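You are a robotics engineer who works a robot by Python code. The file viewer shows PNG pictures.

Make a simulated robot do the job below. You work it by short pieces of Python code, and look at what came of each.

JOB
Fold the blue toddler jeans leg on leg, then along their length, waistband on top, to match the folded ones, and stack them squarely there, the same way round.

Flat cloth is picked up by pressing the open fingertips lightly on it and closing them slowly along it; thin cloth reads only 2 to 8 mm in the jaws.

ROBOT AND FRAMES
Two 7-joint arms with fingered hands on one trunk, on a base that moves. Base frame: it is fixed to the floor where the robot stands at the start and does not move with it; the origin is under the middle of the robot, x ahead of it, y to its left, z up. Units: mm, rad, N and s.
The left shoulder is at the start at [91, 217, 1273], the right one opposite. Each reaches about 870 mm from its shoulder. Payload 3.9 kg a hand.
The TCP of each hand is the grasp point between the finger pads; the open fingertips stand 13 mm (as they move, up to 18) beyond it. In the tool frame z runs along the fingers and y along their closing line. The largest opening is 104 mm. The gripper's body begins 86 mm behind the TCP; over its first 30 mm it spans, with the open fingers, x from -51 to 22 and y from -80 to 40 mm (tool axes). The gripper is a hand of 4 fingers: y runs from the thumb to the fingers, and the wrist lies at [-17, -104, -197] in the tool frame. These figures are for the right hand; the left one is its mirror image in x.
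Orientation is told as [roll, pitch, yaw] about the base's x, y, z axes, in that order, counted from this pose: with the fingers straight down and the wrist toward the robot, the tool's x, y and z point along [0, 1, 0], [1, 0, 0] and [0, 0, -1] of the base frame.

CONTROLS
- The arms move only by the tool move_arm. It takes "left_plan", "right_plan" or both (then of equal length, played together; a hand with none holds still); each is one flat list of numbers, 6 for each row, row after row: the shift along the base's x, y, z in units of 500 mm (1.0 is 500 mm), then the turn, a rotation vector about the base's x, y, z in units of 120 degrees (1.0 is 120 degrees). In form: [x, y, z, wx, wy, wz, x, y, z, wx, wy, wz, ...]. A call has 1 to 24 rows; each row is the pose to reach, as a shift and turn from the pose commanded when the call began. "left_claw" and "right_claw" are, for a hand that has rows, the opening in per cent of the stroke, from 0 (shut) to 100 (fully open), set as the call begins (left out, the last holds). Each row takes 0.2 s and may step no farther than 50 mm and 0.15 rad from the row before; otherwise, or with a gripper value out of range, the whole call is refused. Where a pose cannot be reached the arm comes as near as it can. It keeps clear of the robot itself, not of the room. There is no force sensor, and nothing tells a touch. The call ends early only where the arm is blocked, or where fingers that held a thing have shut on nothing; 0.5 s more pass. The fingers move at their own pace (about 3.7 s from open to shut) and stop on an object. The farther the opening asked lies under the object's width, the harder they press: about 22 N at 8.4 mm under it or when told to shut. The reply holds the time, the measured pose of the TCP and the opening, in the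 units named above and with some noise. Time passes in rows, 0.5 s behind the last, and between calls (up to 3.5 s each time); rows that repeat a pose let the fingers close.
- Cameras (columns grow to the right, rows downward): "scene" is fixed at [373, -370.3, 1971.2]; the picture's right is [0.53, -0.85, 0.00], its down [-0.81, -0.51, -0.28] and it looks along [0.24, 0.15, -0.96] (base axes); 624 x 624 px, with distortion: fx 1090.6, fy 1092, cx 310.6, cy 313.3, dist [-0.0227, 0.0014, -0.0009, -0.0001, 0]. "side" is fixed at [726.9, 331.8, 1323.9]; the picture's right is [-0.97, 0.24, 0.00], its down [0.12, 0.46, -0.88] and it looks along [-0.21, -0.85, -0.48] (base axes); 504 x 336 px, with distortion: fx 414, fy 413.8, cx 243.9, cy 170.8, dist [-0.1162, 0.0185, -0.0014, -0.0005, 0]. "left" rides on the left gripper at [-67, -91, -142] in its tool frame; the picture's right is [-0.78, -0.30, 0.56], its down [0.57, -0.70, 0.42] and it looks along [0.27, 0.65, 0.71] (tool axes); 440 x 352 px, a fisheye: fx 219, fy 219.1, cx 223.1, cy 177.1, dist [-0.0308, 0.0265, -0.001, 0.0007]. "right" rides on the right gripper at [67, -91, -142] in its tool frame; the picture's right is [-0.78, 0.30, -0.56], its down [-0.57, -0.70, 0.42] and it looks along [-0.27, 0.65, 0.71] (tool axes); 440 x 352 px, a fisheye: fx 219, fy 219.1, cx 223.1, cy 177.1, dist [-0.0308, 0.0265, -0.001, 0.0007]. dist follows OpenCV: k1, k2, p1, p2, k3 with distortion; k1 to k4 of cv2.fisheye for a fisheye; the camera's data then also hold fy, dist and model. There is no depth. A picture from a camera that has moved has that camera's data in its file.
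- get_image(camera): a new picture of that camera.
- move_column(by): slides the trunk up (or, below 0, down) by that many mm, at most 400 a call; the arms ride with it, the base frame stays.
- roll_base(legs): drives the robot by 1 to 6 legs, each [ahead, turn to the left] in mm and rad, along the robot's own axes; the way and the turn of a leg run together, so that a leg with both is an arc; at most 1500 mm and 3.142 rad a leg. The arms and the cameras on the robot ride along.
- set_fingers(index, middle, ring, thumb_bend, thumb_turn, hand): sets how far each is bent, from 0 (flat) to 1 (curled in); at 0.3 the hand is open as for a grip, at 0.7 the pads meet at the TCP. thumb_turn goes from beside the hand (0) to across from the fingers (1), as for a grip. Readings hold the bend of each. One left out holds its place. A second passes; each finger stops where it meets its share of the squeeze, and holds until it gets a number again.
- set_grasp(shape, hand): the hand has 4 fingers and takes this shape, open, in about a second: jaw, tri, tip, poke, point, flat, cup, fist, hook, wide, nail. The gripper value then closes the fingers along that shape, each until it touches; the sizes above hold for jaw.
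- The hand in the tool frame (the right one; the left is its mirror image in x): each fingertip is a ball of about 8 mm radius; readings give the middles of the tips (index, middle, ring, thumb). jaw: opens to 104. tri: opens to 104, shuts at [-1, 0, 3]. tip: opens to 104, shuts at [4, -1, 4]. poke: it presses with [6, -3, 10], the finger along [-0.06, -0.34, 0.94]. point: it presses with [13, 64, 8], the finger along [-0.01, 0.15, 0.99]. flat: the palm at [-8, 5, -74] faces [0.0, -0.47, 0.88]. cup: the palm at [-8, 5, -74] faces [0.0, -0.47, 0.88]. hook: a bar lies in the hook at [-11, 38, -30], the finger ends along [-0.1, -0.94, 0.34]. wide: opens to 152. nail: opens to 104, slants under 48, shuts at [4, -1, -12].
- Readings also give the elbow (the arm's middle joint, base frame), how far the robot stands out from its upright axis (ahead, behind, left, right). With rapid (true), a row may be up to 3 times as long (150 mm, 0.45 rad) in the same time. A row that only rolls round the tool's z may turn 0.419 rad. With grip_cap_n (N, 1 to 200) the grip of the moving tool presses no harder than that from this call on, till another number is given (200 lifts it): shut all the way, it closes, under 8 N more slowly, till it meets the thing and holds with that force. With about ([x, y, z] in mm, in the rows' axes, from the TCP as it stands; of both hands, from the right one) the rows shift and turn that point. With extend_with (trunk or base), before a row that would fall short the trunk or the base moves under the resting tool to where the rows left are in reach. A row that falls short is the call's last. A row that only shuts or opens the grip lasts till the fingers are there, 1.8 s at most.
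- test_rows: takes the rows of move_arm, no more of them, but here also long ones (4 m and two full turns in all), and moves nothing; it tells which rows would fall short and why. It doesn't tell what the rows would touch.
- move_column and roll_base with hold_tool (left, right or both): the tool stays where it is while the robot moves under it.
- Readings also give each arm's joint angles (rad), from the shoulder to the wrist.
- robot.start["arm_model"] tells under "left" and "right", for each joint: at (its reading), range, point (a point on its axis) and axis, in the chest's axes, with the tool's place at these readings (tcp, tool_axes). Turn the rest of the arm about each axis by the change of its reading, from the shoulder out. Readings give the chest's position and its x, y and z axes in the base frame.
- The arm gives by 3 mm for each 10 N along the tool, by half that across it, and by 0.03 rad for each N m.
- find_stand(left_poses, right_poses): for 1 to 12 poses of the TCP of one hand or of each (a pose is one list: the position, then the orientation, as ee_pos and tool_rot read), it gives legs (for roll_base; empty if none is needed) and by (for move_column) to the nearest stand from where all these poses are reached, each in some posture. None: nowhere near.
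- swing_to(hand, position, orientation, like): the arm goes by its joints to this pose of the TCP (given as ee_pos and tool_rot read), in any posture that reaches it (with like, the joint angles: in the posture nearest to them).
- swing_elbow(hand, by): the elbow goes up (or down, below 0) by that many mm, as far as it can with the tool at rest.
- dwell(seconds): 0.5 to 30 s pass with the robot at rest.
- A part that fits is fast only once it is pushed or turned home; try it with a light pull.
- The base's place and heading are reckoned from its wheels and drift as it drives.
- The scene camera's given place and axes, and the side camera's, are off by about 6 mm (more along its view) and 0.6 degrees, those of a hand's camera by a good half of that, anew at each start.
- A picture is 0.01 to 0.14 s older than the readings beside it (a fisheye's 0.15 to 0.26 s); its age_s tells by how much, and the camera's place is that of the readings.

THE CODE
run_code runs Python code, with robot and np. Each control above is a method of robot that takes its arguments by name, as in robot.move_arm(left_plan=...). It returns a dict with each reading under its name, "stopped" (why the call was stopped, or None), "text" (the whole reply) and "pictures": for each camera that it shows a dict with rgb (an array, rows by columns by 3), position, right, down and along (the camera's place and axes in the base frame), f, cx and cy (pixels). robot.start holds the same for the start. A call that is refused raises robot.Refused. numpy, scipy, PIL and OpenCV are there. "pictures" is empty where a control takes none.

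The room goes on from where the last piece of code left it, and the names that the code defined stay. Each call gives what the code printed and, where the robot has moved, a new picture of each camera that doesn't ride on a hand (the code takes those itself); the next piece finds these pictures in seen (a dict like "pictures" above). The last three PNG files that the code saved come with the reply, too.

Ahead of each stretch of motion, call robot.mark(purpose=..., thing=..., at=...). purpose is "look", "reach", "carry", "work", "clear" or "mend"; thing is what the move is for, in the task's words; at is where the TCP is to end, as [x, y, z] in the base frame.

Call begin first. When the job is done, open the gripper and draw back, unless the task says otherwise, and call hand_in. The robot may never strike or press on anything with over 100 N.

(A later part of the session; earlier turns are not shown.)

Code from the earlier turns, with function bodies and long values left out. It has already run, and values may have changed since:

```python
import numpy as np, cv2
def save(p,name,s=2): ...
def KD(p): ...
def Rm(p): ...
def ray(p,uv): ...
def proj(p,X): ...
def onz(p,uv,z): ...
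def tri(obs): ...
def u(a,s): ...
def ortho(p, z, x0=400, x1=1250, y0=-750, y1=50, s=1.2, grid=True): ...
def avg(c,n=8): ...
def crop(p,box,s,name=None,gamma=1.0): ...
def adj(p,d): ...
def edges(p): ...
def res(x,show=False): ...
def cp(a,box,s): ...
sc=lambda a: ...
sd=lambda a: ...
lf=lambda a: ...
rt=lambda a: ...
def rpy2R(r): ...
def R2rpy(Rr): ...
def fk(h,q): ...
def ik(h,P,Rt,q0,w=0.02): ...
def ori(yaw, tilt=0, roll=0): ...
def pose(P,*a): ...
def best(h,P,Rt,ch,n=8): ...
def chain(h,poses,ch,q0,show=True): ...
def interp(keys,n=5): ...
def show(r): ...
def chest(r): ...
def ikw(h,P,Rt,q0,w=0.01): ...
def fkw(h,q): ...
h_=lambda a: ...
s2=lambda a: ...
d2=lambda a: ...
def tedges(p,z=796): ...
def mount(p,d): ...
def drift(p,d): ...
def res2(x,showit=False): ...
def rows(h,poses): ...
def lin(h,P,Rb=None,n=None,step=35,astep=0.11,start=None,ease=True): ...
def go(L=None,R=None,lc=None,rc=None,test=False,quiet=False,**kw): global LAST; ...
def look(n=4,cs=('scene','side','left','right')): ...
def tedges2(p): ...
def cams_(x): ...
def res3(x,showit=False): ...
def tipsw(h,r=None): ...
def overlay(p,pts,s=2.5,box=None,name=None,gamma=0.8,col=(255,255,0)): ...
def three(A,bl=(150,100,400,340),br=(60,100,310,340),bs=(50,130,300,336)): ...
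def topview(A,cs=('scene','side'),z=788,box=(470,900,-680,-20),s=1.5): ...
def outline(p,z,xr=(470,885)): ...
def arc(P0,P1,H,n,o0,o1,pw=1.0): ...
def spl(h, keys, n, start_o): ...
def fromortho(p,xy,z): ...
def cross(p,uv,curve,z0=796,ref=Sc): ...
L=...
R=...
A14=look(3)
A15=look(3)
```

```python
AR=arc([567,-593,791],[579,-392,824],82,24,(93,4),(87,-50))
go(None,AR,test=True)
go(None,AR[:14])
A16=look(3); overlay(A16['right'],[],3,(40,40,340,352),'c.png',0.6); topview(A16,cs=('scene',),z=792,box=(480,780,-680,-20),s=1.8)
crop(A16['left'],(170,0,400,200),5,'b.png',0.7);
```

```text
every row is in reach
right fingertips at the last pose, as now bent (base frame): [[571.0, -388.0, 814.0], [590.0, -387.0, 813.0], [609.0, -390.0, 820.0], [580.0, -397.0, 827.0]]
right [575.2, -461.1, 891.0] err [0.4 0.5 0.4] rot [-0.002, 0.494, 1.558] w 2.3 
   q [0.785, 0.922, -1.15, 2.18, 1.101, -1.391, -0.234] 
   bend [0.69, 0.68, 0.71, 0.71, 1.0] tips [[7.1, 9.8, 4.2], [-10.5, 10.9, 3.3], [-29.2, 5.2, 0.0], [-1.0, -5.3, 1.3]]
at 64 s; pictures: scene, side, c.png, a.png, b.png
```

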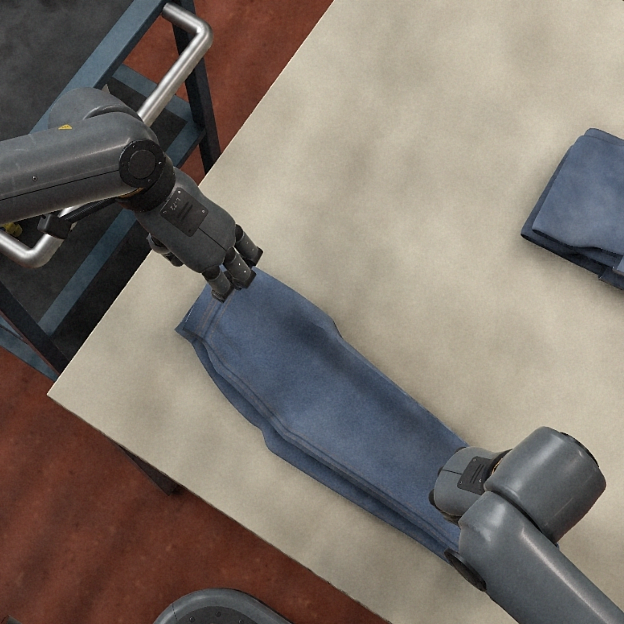

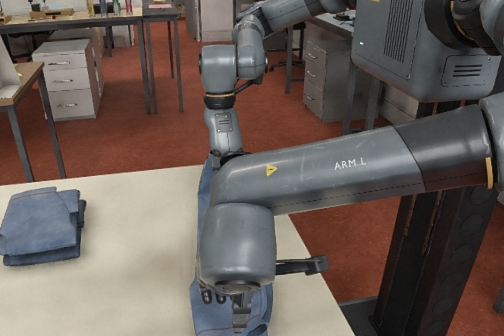

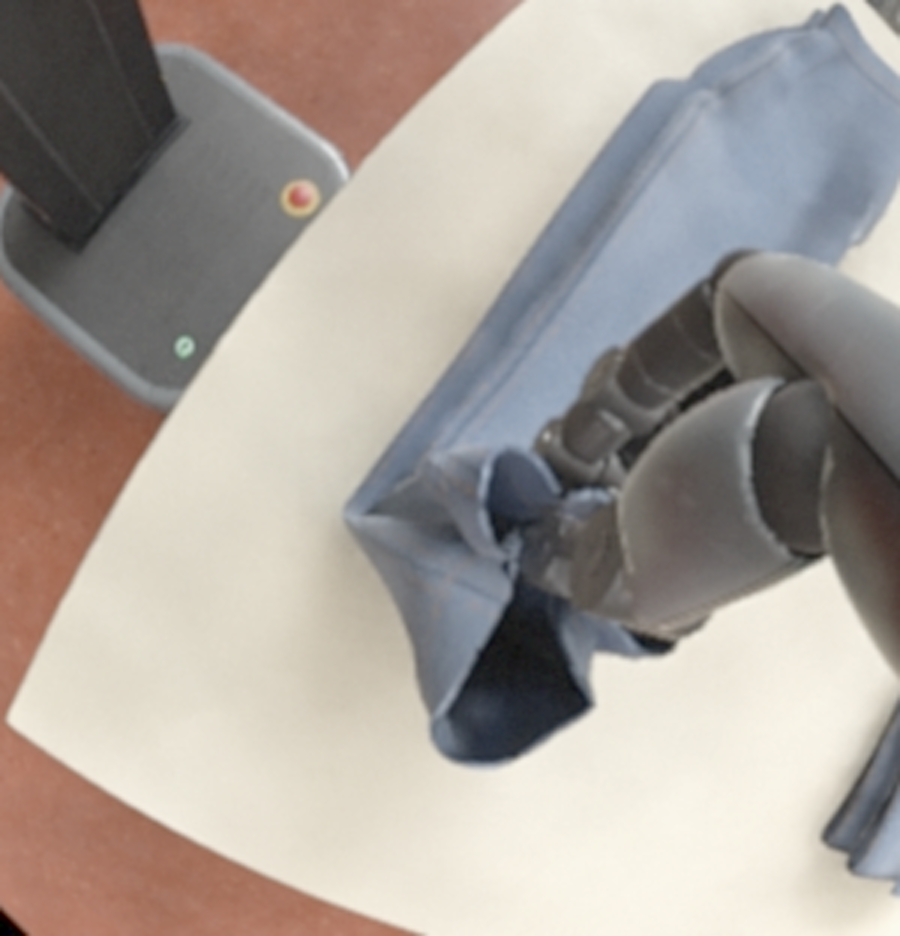

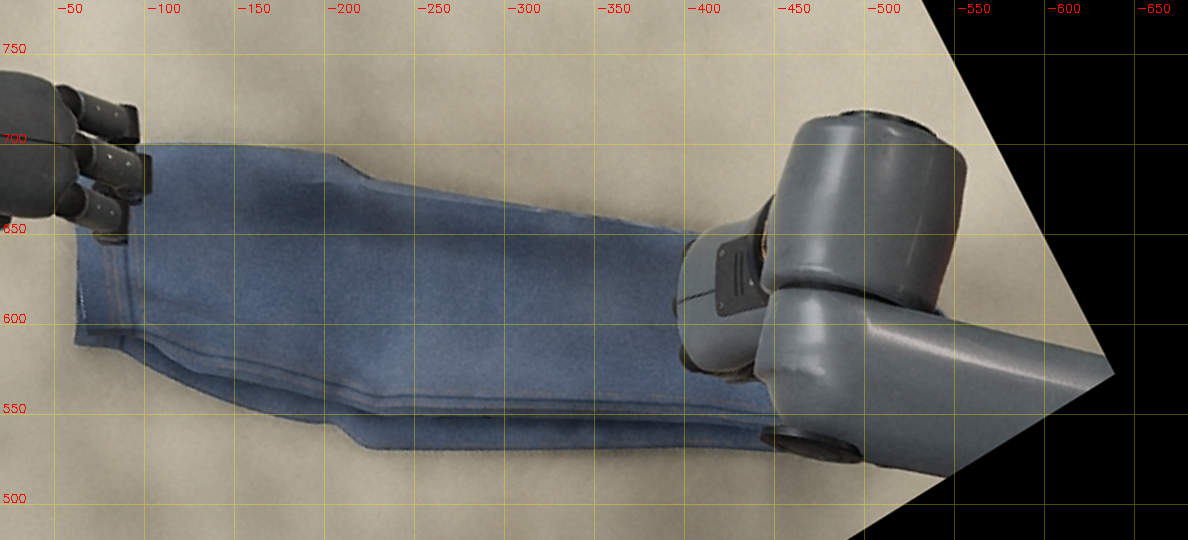

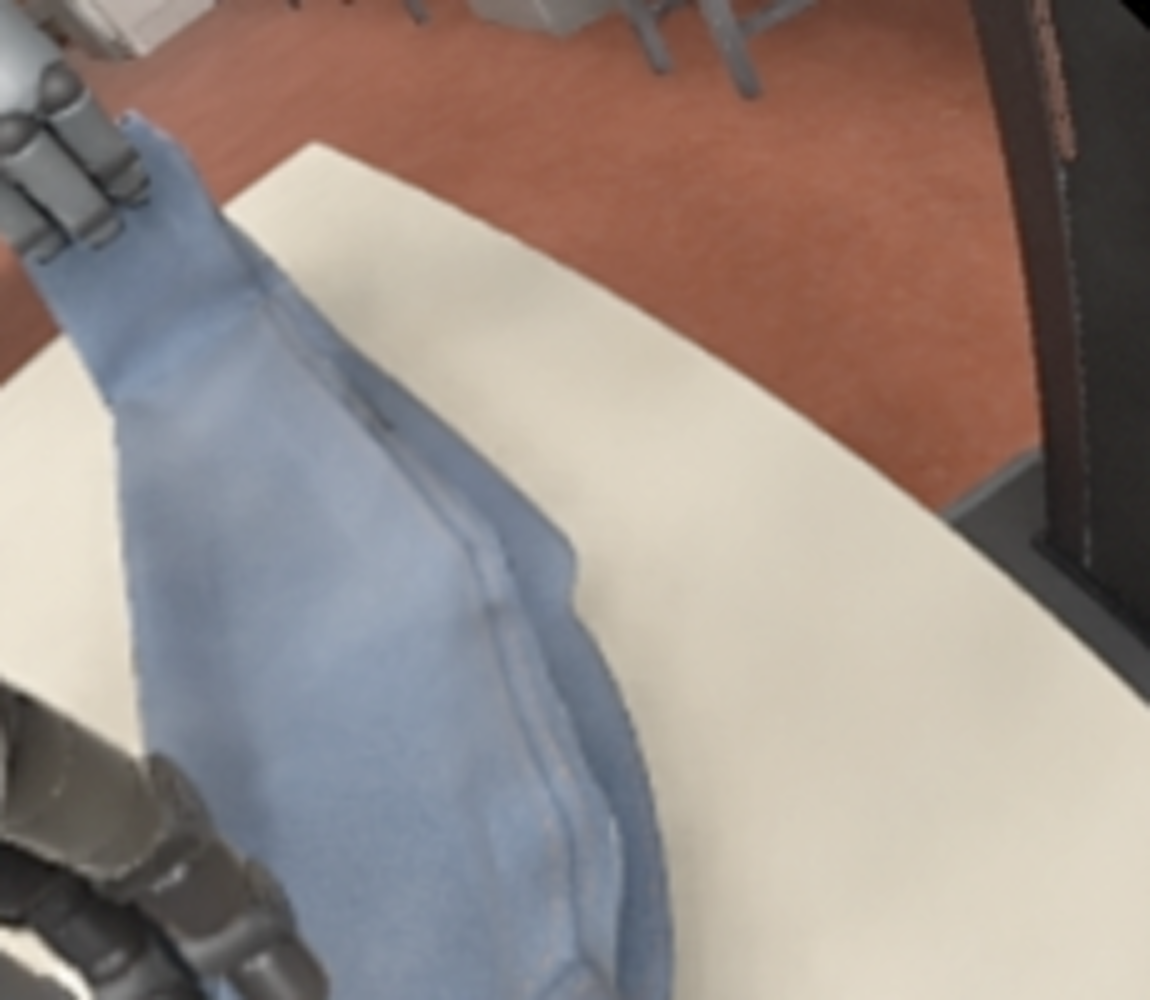

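```python
print('kink',onz(A16['right'],cp((345,515),(40,40),3),788),onz(A16['right'],cp((345,515),(40,40),3),798))
go(None,AR[14:])
A17=look(3); overlay(A17['right'],[],3,(40,40,340,352),'c.png',0.6); topview(A17,cs=('scene',),z=800,box=(480,780,-680,-20),s=1.8)
crop(A17['left'],(170,0,400,200),5,'b.png',0.7);
```

```text
kink [[ 532.1 -497.7  788. ]] [[ 531.2 -497.   798. ]]
right [579.3, -391.7, 823.5] err [ 0.3  0.3 -0.5] rot [0.002, 0.871, 1.522] w 2.3 
   q [0.949, 0.414, -1.426, 1.702, 0.974, -1.623, -0.044] 
   bend [0.69, 0.68, 0.71, 0.71, 1.0] tips [[8.2, 8.8, 4.8], [-10.5, 10.9, 3.3], [-29.2, 5.2, 0.0], [-2.3, -5.2, 1.2]]
at 67 s; pictures: scene, side, c.png, a.png, b.png
```

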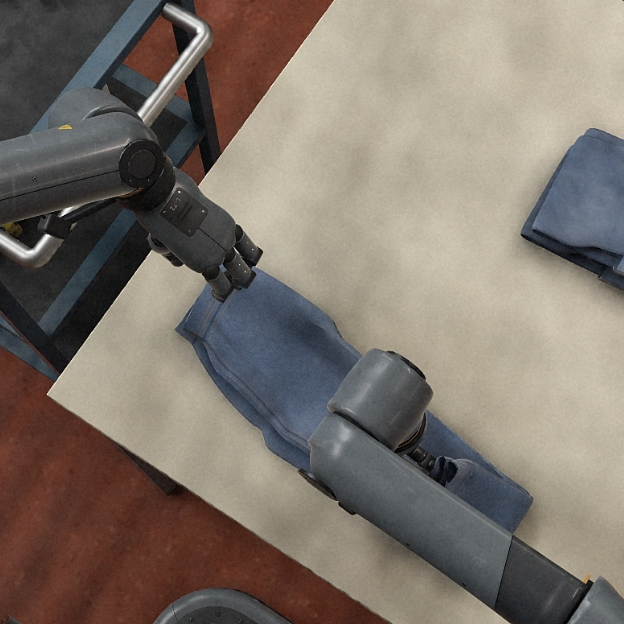

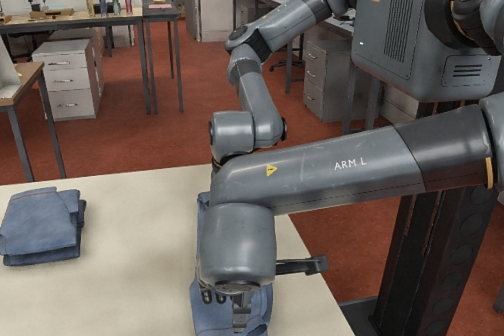

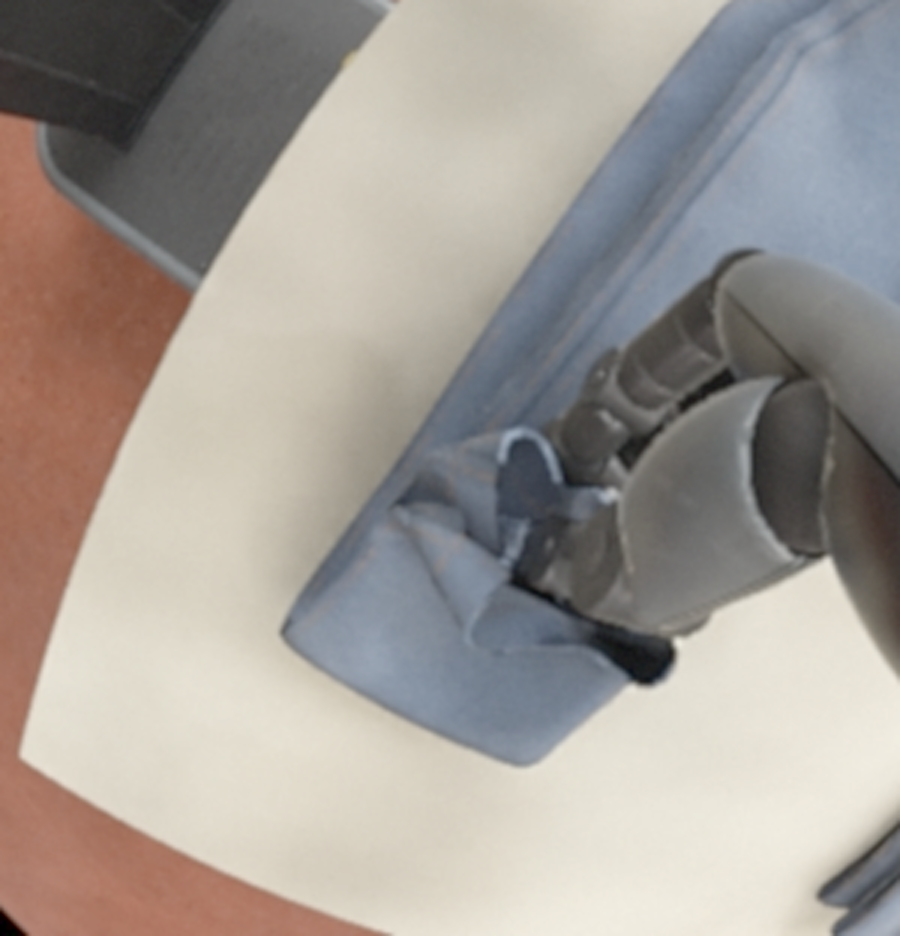

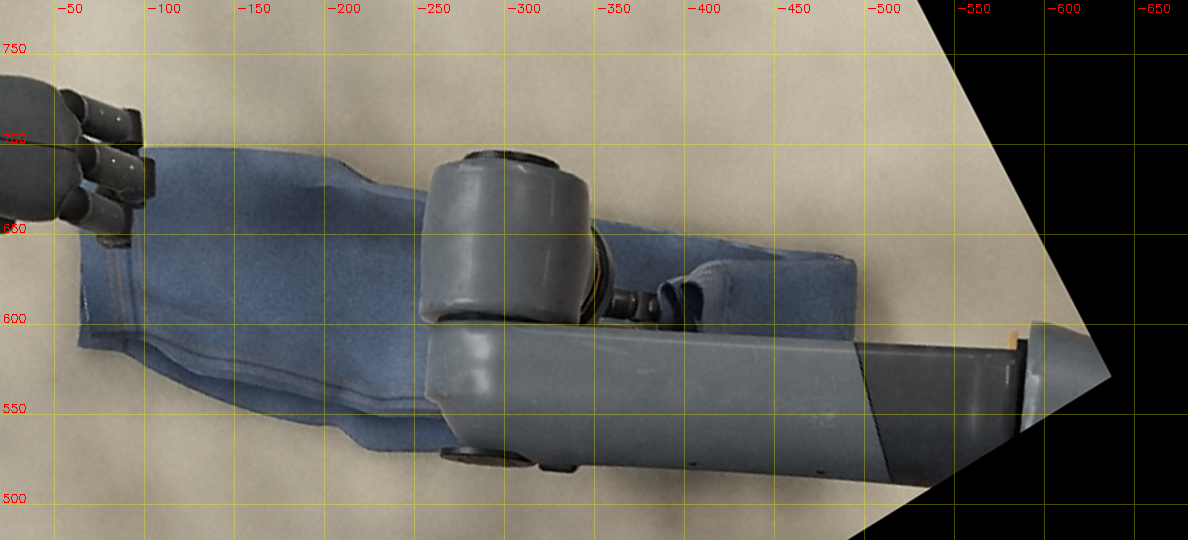

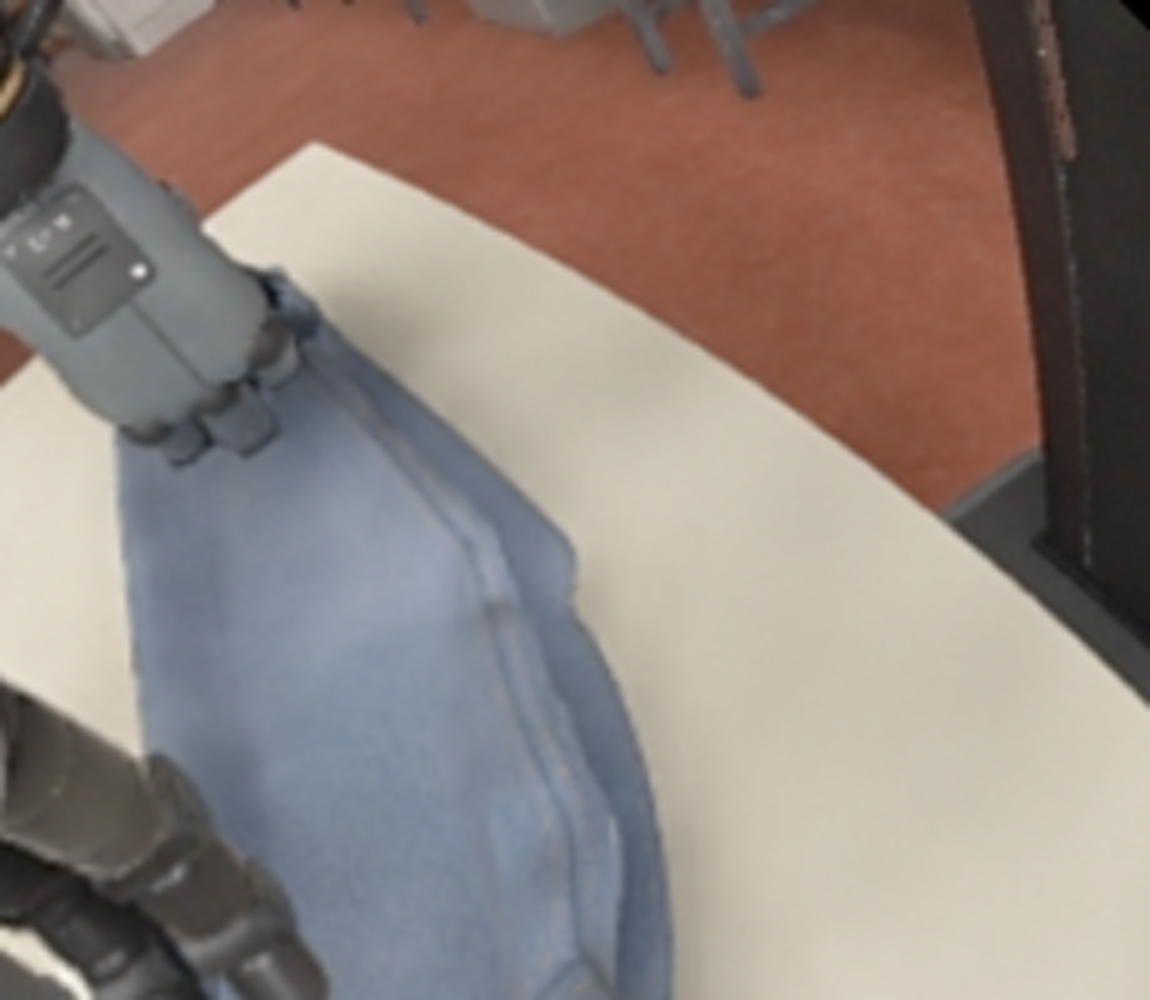

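```python
robot.mark(purpose='clear',thing='folded cuffs of the blue toddler jeans',at=[579,-335,822])
R=spl('right',[([579,-388,823],(87,-46)),([579,-376,821],(87,-33)),([579,-357,818],(87,-20)),([579,-335,820],(87,-14))],12,(87,-50))
go(None,R,rc=22)
A18=look(3); overlay(A18['right'],[],3,(40,40,340,352),'c.png',0.6); topview(A18,cs=('scene',),z=800,box=(480,780,-680,-20),s=1.8)
```

```text
right [579.0, -334.9, 819.5] err [ 0.   0.1 -0.5] rot [0.0, 0.246, 1.518] w 24.6 
   q [0.726, 0.613, -1.244, 1.909, 0.941, -1.117, -0.19] 
   bend [0.61, 0.61, 0.61, 0.6, 1.0] tips [[9.1, 19.0, 3.6], [-11.0, 19.2, 4.5], [-31.0, 19.8, -0.5], [-0.3, -20.0, 3.2]]
at 69 s; pictures: scene, side, c.png, a.png
```

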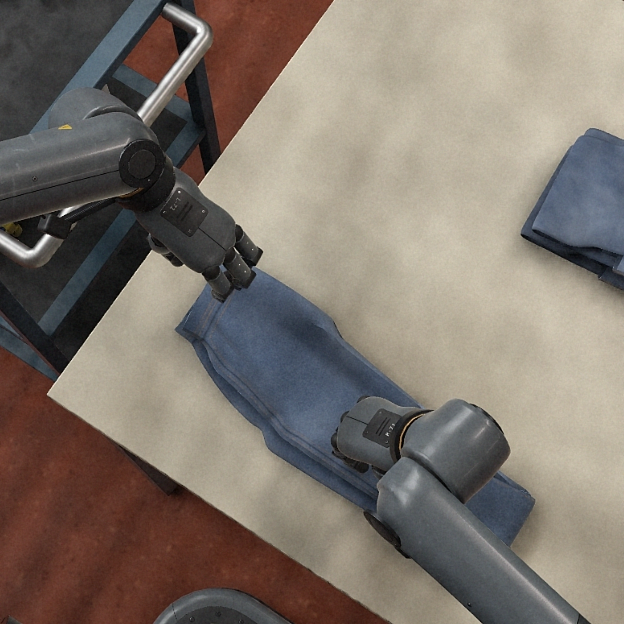

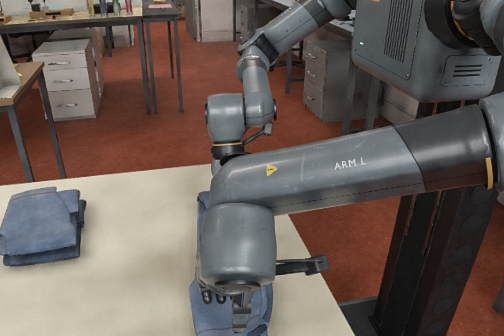

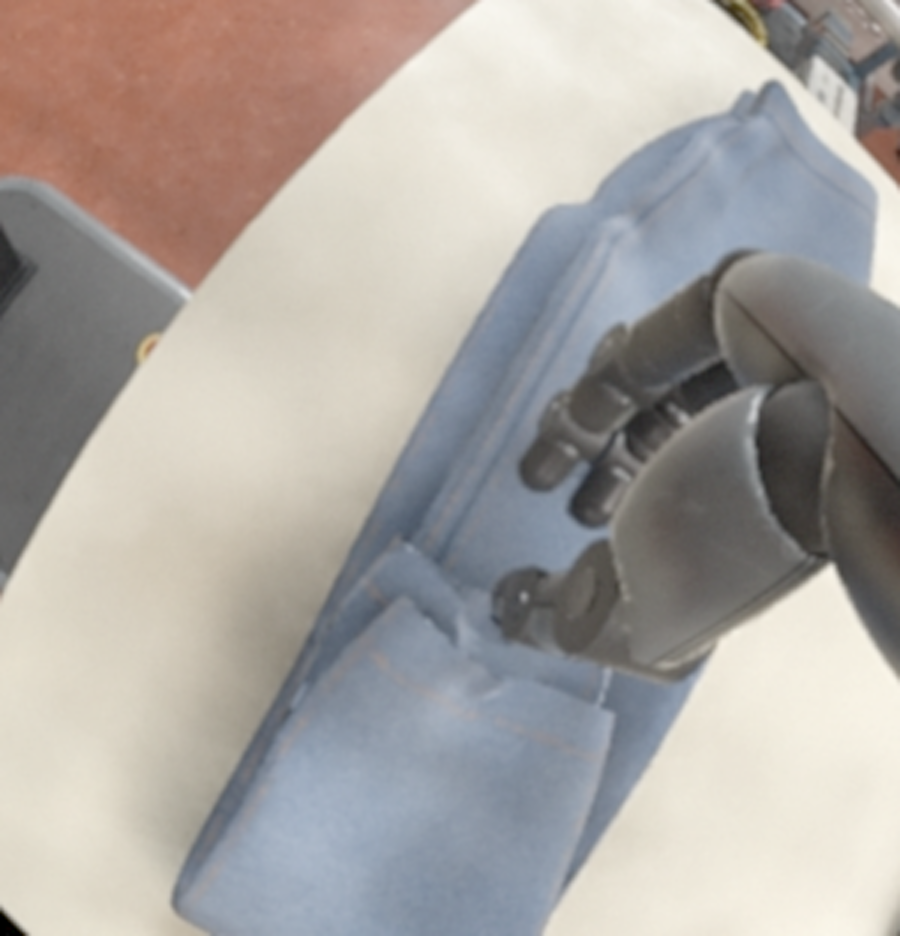

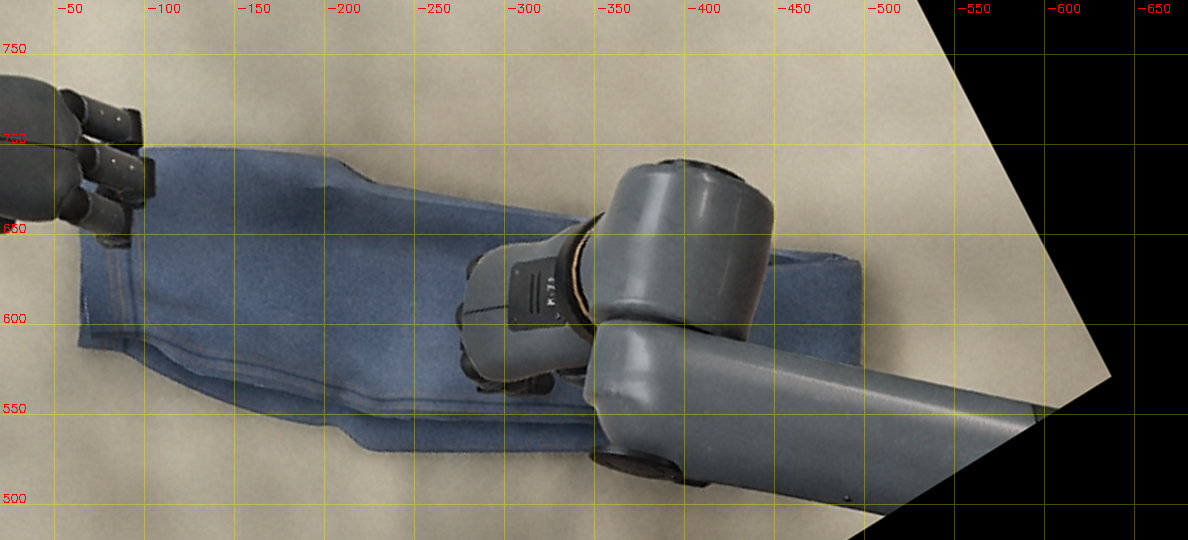

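```python
robot.mark(purpose='reach',thing='waistband of the blue toddler jeans',at=[641,-82,794])
R=spl('right',[([580,-350,858],(87,-10)),([588,-470,885],(88,-4)),([600,-610,885],(90,0)),([605,-685,875],(90,0))],16,(87,-14))
L=lin('left',[641,-82,812],ori(-90,5),n=12)
L=L+lin('left',[641,-82,793.5],ori(-90,5),n=4,start=L[-1])
go(L,R,test=True)
go(L,R,lc=46,rc=60)
A19=look(3); overlay(A19['left'],[],4,(130,120,350,340),'c.png',0.6); topview(A19,cs=('scene',),z=798,box=(480,780,-680,-20),s=1.8); save(A19['right'],'b.png',2.5)
```

```text
every row is in reach
left fingertips at the last pose, as now bent (base frame): [[632.0, -110.0, 792.0], [652.0, -110.0, 792.0], [673.0, -111.0, 796.0], [641.0, -53.0, 788.0]]
right fingertips at the last pose, as now bent (base frame): [[596.0, -666.0, 871.0], [616.0, -666.0, 871.0], [636.0, -665.0, 875.0], [605.0, -705.0, 872.0]]
left [641.4, -82.5, 794.4] err [ 0.4 -0.5  0.9] rot [-0.002, -0.084, -1.571] w 46.8 
   q [0.586, 1.232, -1.038, 1.595, 2.124, -0.911, -1.513] 
   bend [0.51, 0.52, 0.52, 0.53, 1.0] tips [[-9.4, 31.5, 4.0], [11.2, 30.7, 3.8], [32.3, 31.7, 0.8], [-0.4, -31.9, 2.7]]
right [604.6, -685.1, 875.4] err [-0.4 -0.1  0.4] rot [-0.002, 0.002, 1.567] w 60.5 
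   q [0.379, 1.421, -0.698, 1.833, 2.023, -1.07, -1.381] 
   bend [0.46, 0.46, 0.46, 0.48, 0.99] tips [[9.5, 38.8, 4.5], [-11.1, 39.0, 3.9], [-32.9, 39.0, -0.1], [0.7, -40.0, 2.8]]
at 73 s; pictures: scene, side, c.png, a.png, b.png
```

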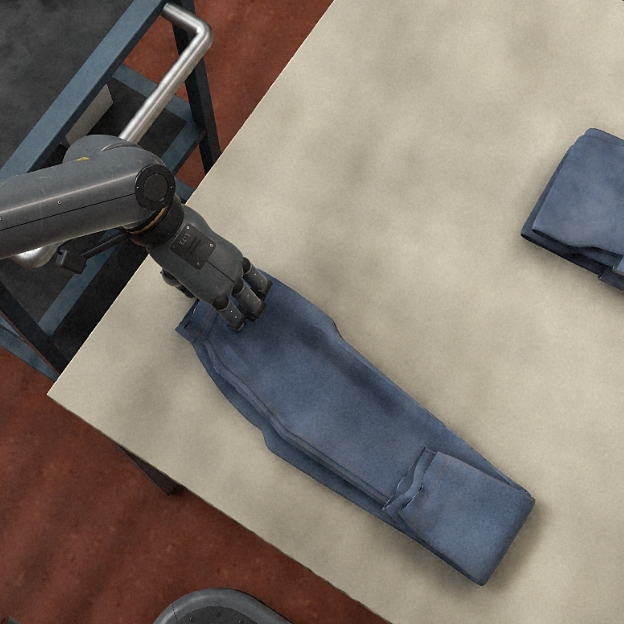

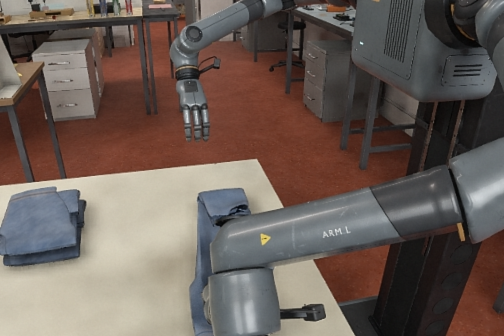

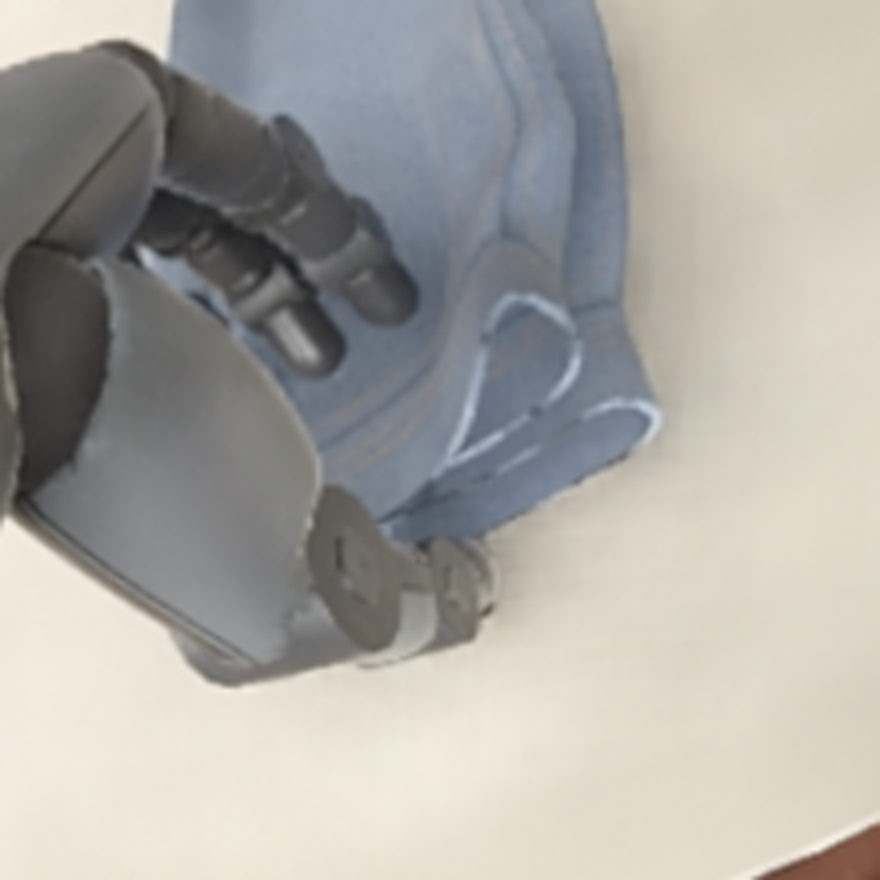

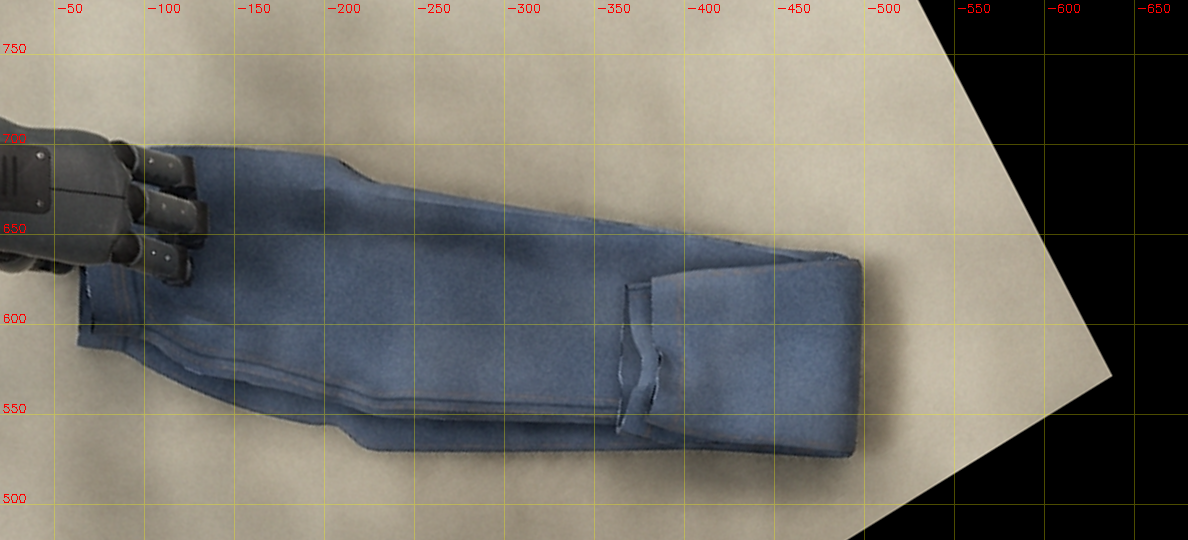

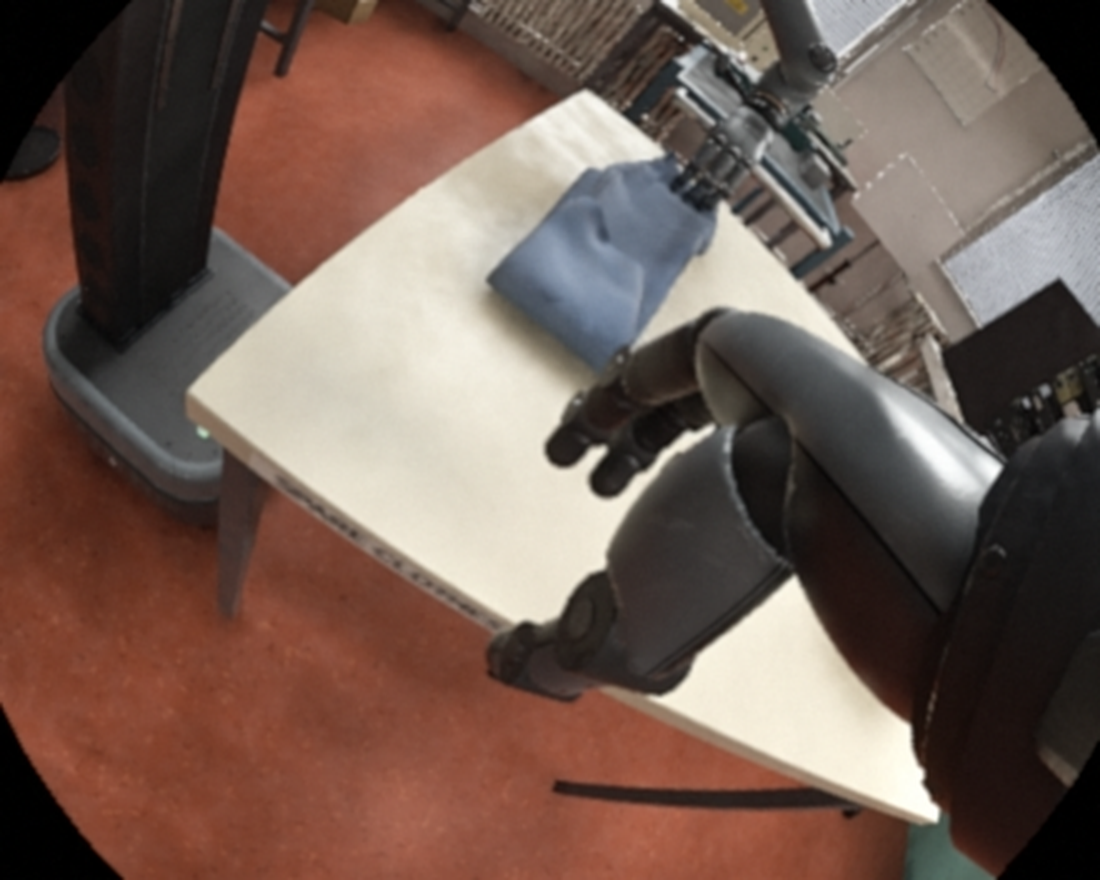

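```python
robot.mark(purpose='work',thing='waistband of the blue toddler jeans: pinch it and fold it over the cuffs',at=[641,-466,835])
L=[(np.array([641,-82-6*k/9,791.5]),ori(-90,5)) for k in range(10)]
go(L,None,lc=0)
A20=look(3); overlay(A20['left'],[],4,(130,120,350,340),'c.png',0.6); topview(A20,cs=('scene',),z=798,box=(480,780,-680,-20),s=1.8)
```

```text
left [642.1, -89.6, 794.0] err [ 1.1 -1.6  2.5] rot [0.003, -0.089, -1.572] w 7.3 
   q [0.606, 1.23, -1.065, 1.6, 2.135, -0.892, -1.515] 
   bend [0.7, 0.7, 0.71, 0.66, 1.0] tips [[-6.9, 7.6, 2.8], [10.8, 8.7, 3.8], [30.1, 5.2, -0.5], [-0.2, -11.0, 1.9]]
at 76 s; pictures: scene, side, c.png, a.png
```

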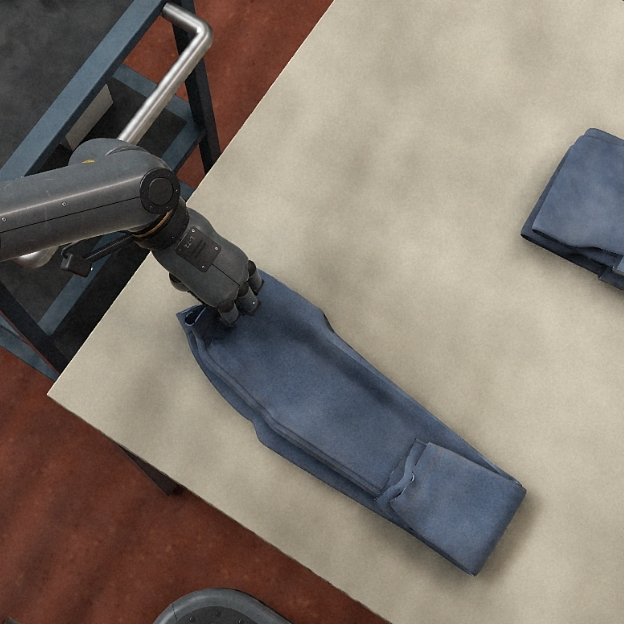

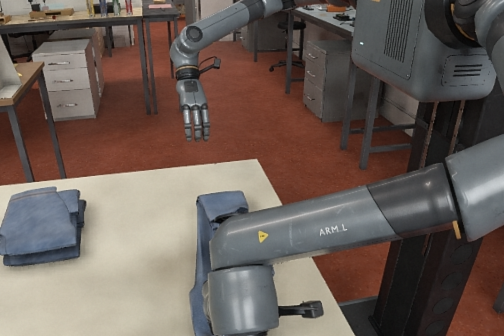

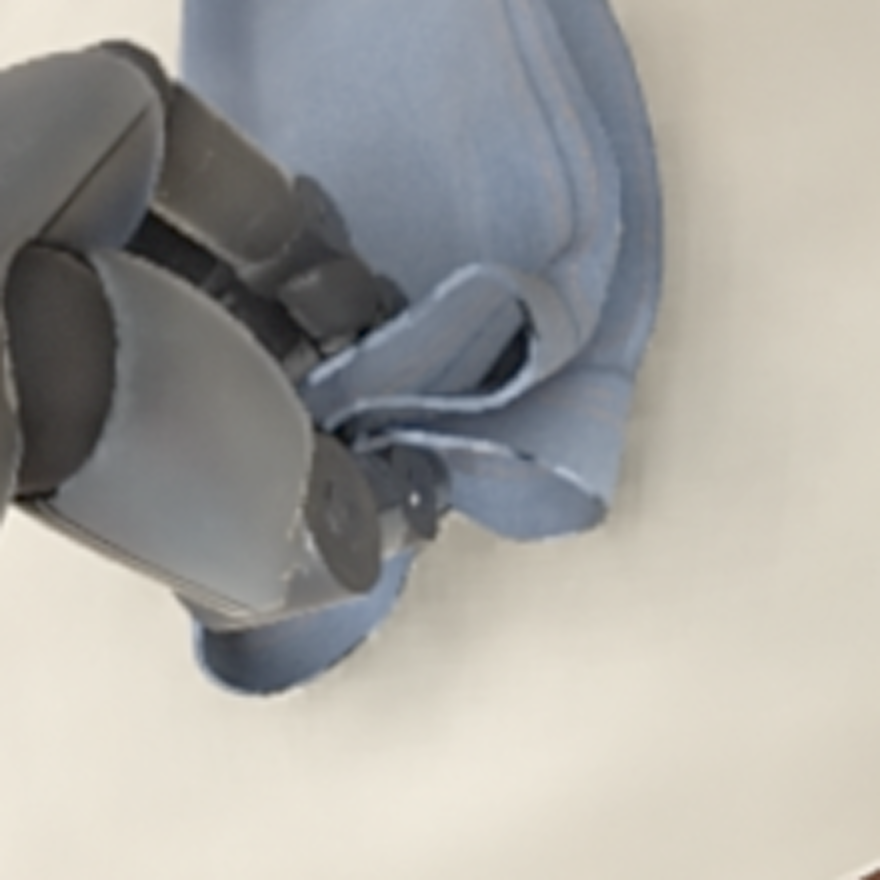

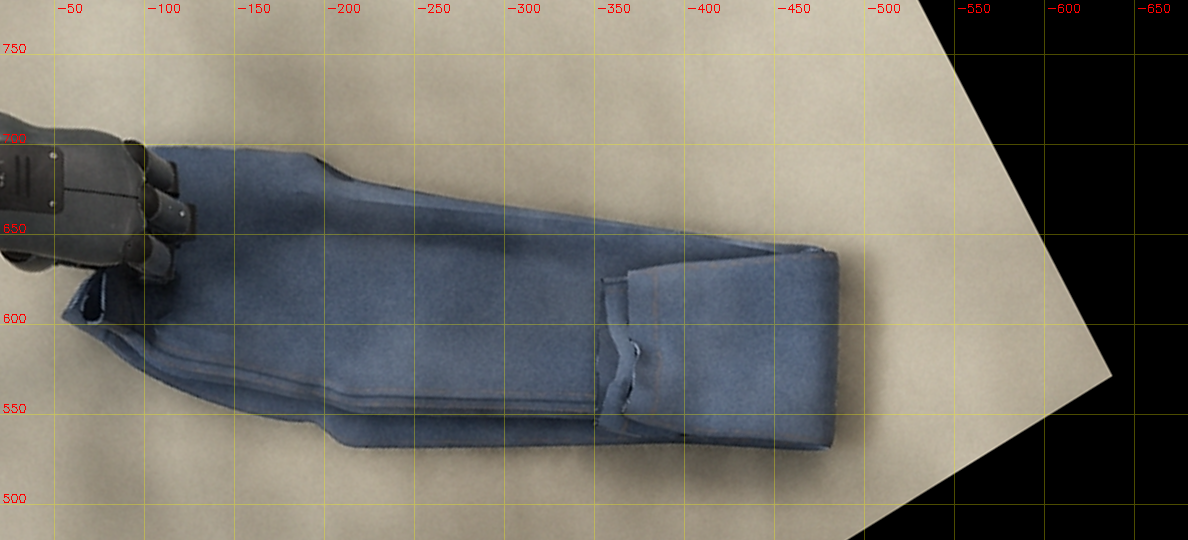

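```python
AL=arc([641,-88,791.5],[643,-455,838],135,32,(-90,5),(-89,-48))
t=go(AL[8:],None,test=True) if False else None
r=robot.test_rows(left_plan=rows('left',AL[1::2])); print(r['text'])
```

```text
every row is in reach
left fingertips at the last pose, as now bent (base frame): [[636.0, -458.0, 830.0], [654.0, -459.0, 829.0], [673.0, -458.0, 834.0], [643.0, -446.0, 845.0]]
at 76 s; pictures: scene, side
```

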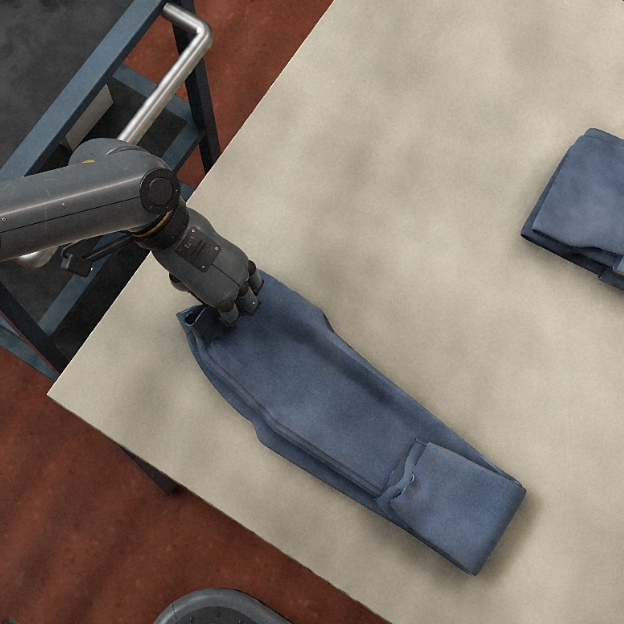

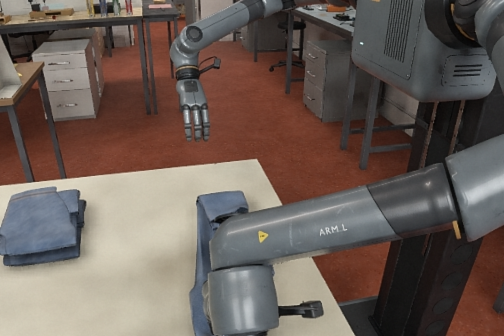

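```python
go(AL[:19],None)
A21=look(3); save(A21['left'],'c.png',2.5); topview(A21,cs=('scene',),z=798,box=(480,780,-680,-20),s=1.8); crop(A21['right'],(150,0,350,170),5,'b.png',0.7);
```

```text
left [642.5, -334.7, 948.8] err [ 0.2 -0.  -0.7] rot [0.005, 0.48, -1.558] w 0.0 
   q [1.232, 0.784, -1.332, 1.937, 1.386, -1.285, -0.145] 
   bend [0.7, 0.7, 0.72, 0.68, 1.0] tips [[-6.9, 6.2, 3.9], [11.2, 5.7, 3.6], [29.5, -0.4, -0.2], [-0.4, -12.1, 2.8]]
at 80 s; pictures: scene, side, c.png, a.png, b.png
```

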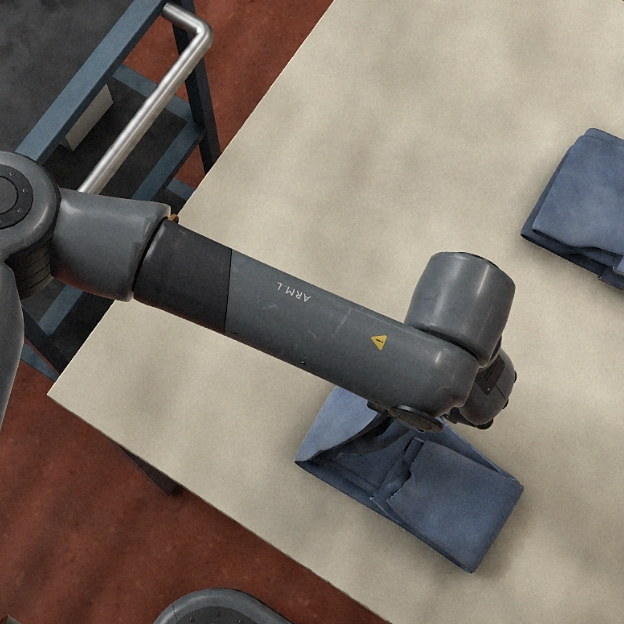

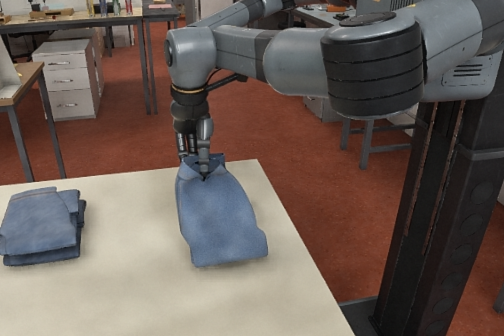

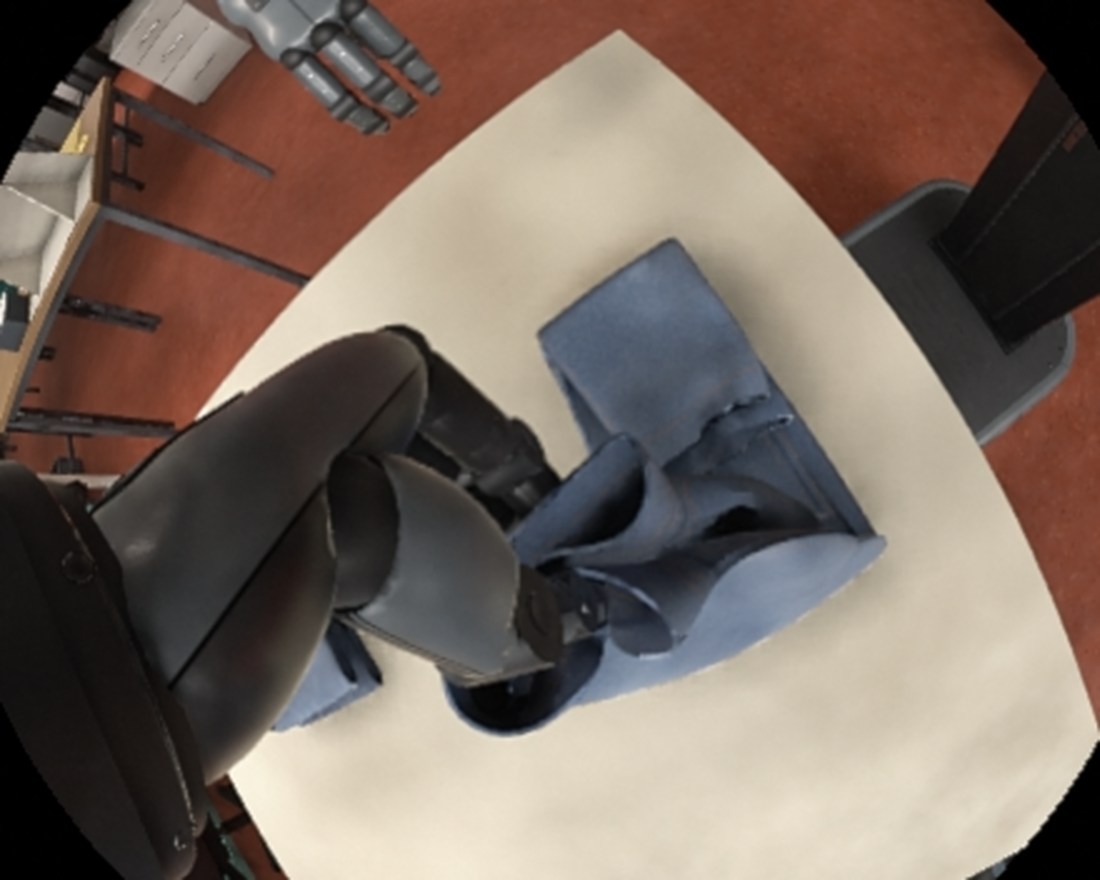

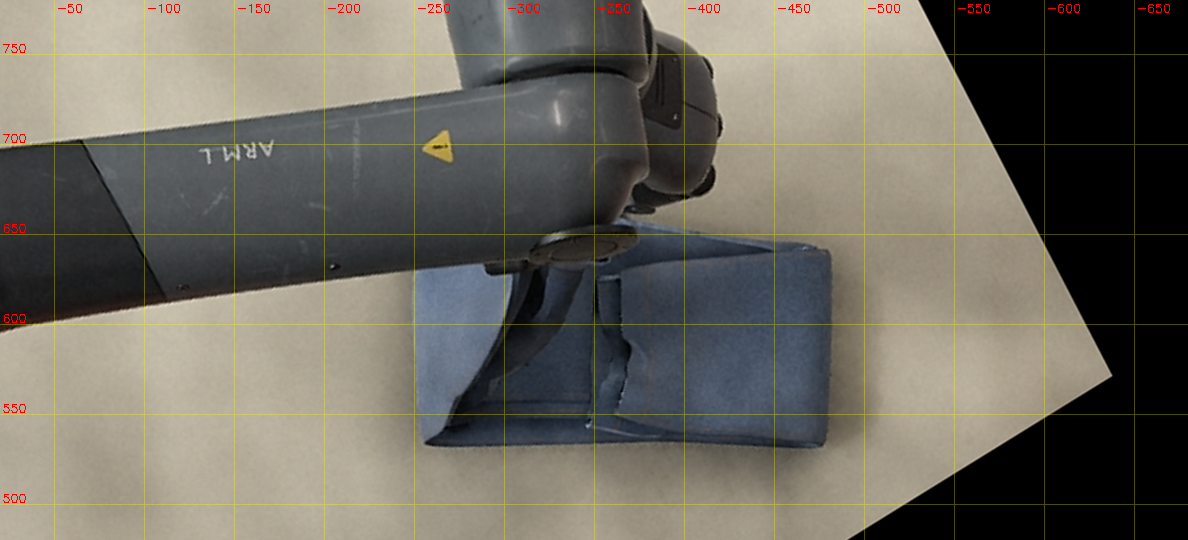

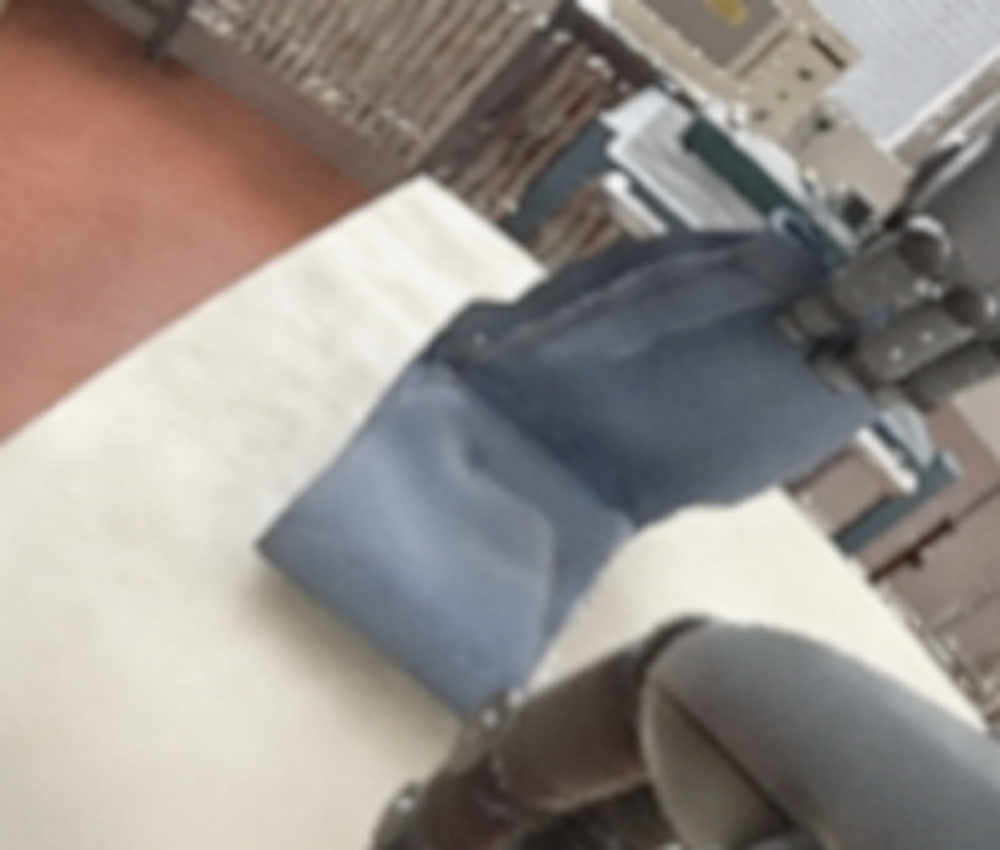

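```python
go(AL[19:],None)
A22=look(3); save(A22['left'],'c.png',2.5); topview(A22,cs=('scene',),z=803,box=(480,780,-600,-200),s=2.5); crop(A22['side'],(170,150,300,280),7,'b.png',0.7);
```

```text
left [643.3, -455.8, 837.7] err [ 0.3 -0.8 -0.3] rot [0.0, 0.838, -1.557] w 0.0 
   q [1.297, -0.014, -1.562, 1.052, 1.326, -1.419, -0.164] 
   bend [0.7, 0.71, 0.72, 0.68, 1.0] tips [[-6.9, 6.2, 3.9], [11.2, 5.7, 3.6], [29.5, -0.4, -0.2], [-0.4, -12.1, 2.8]]
at 83 s; pictures: scene, side, c.png, a.png, b.png
```

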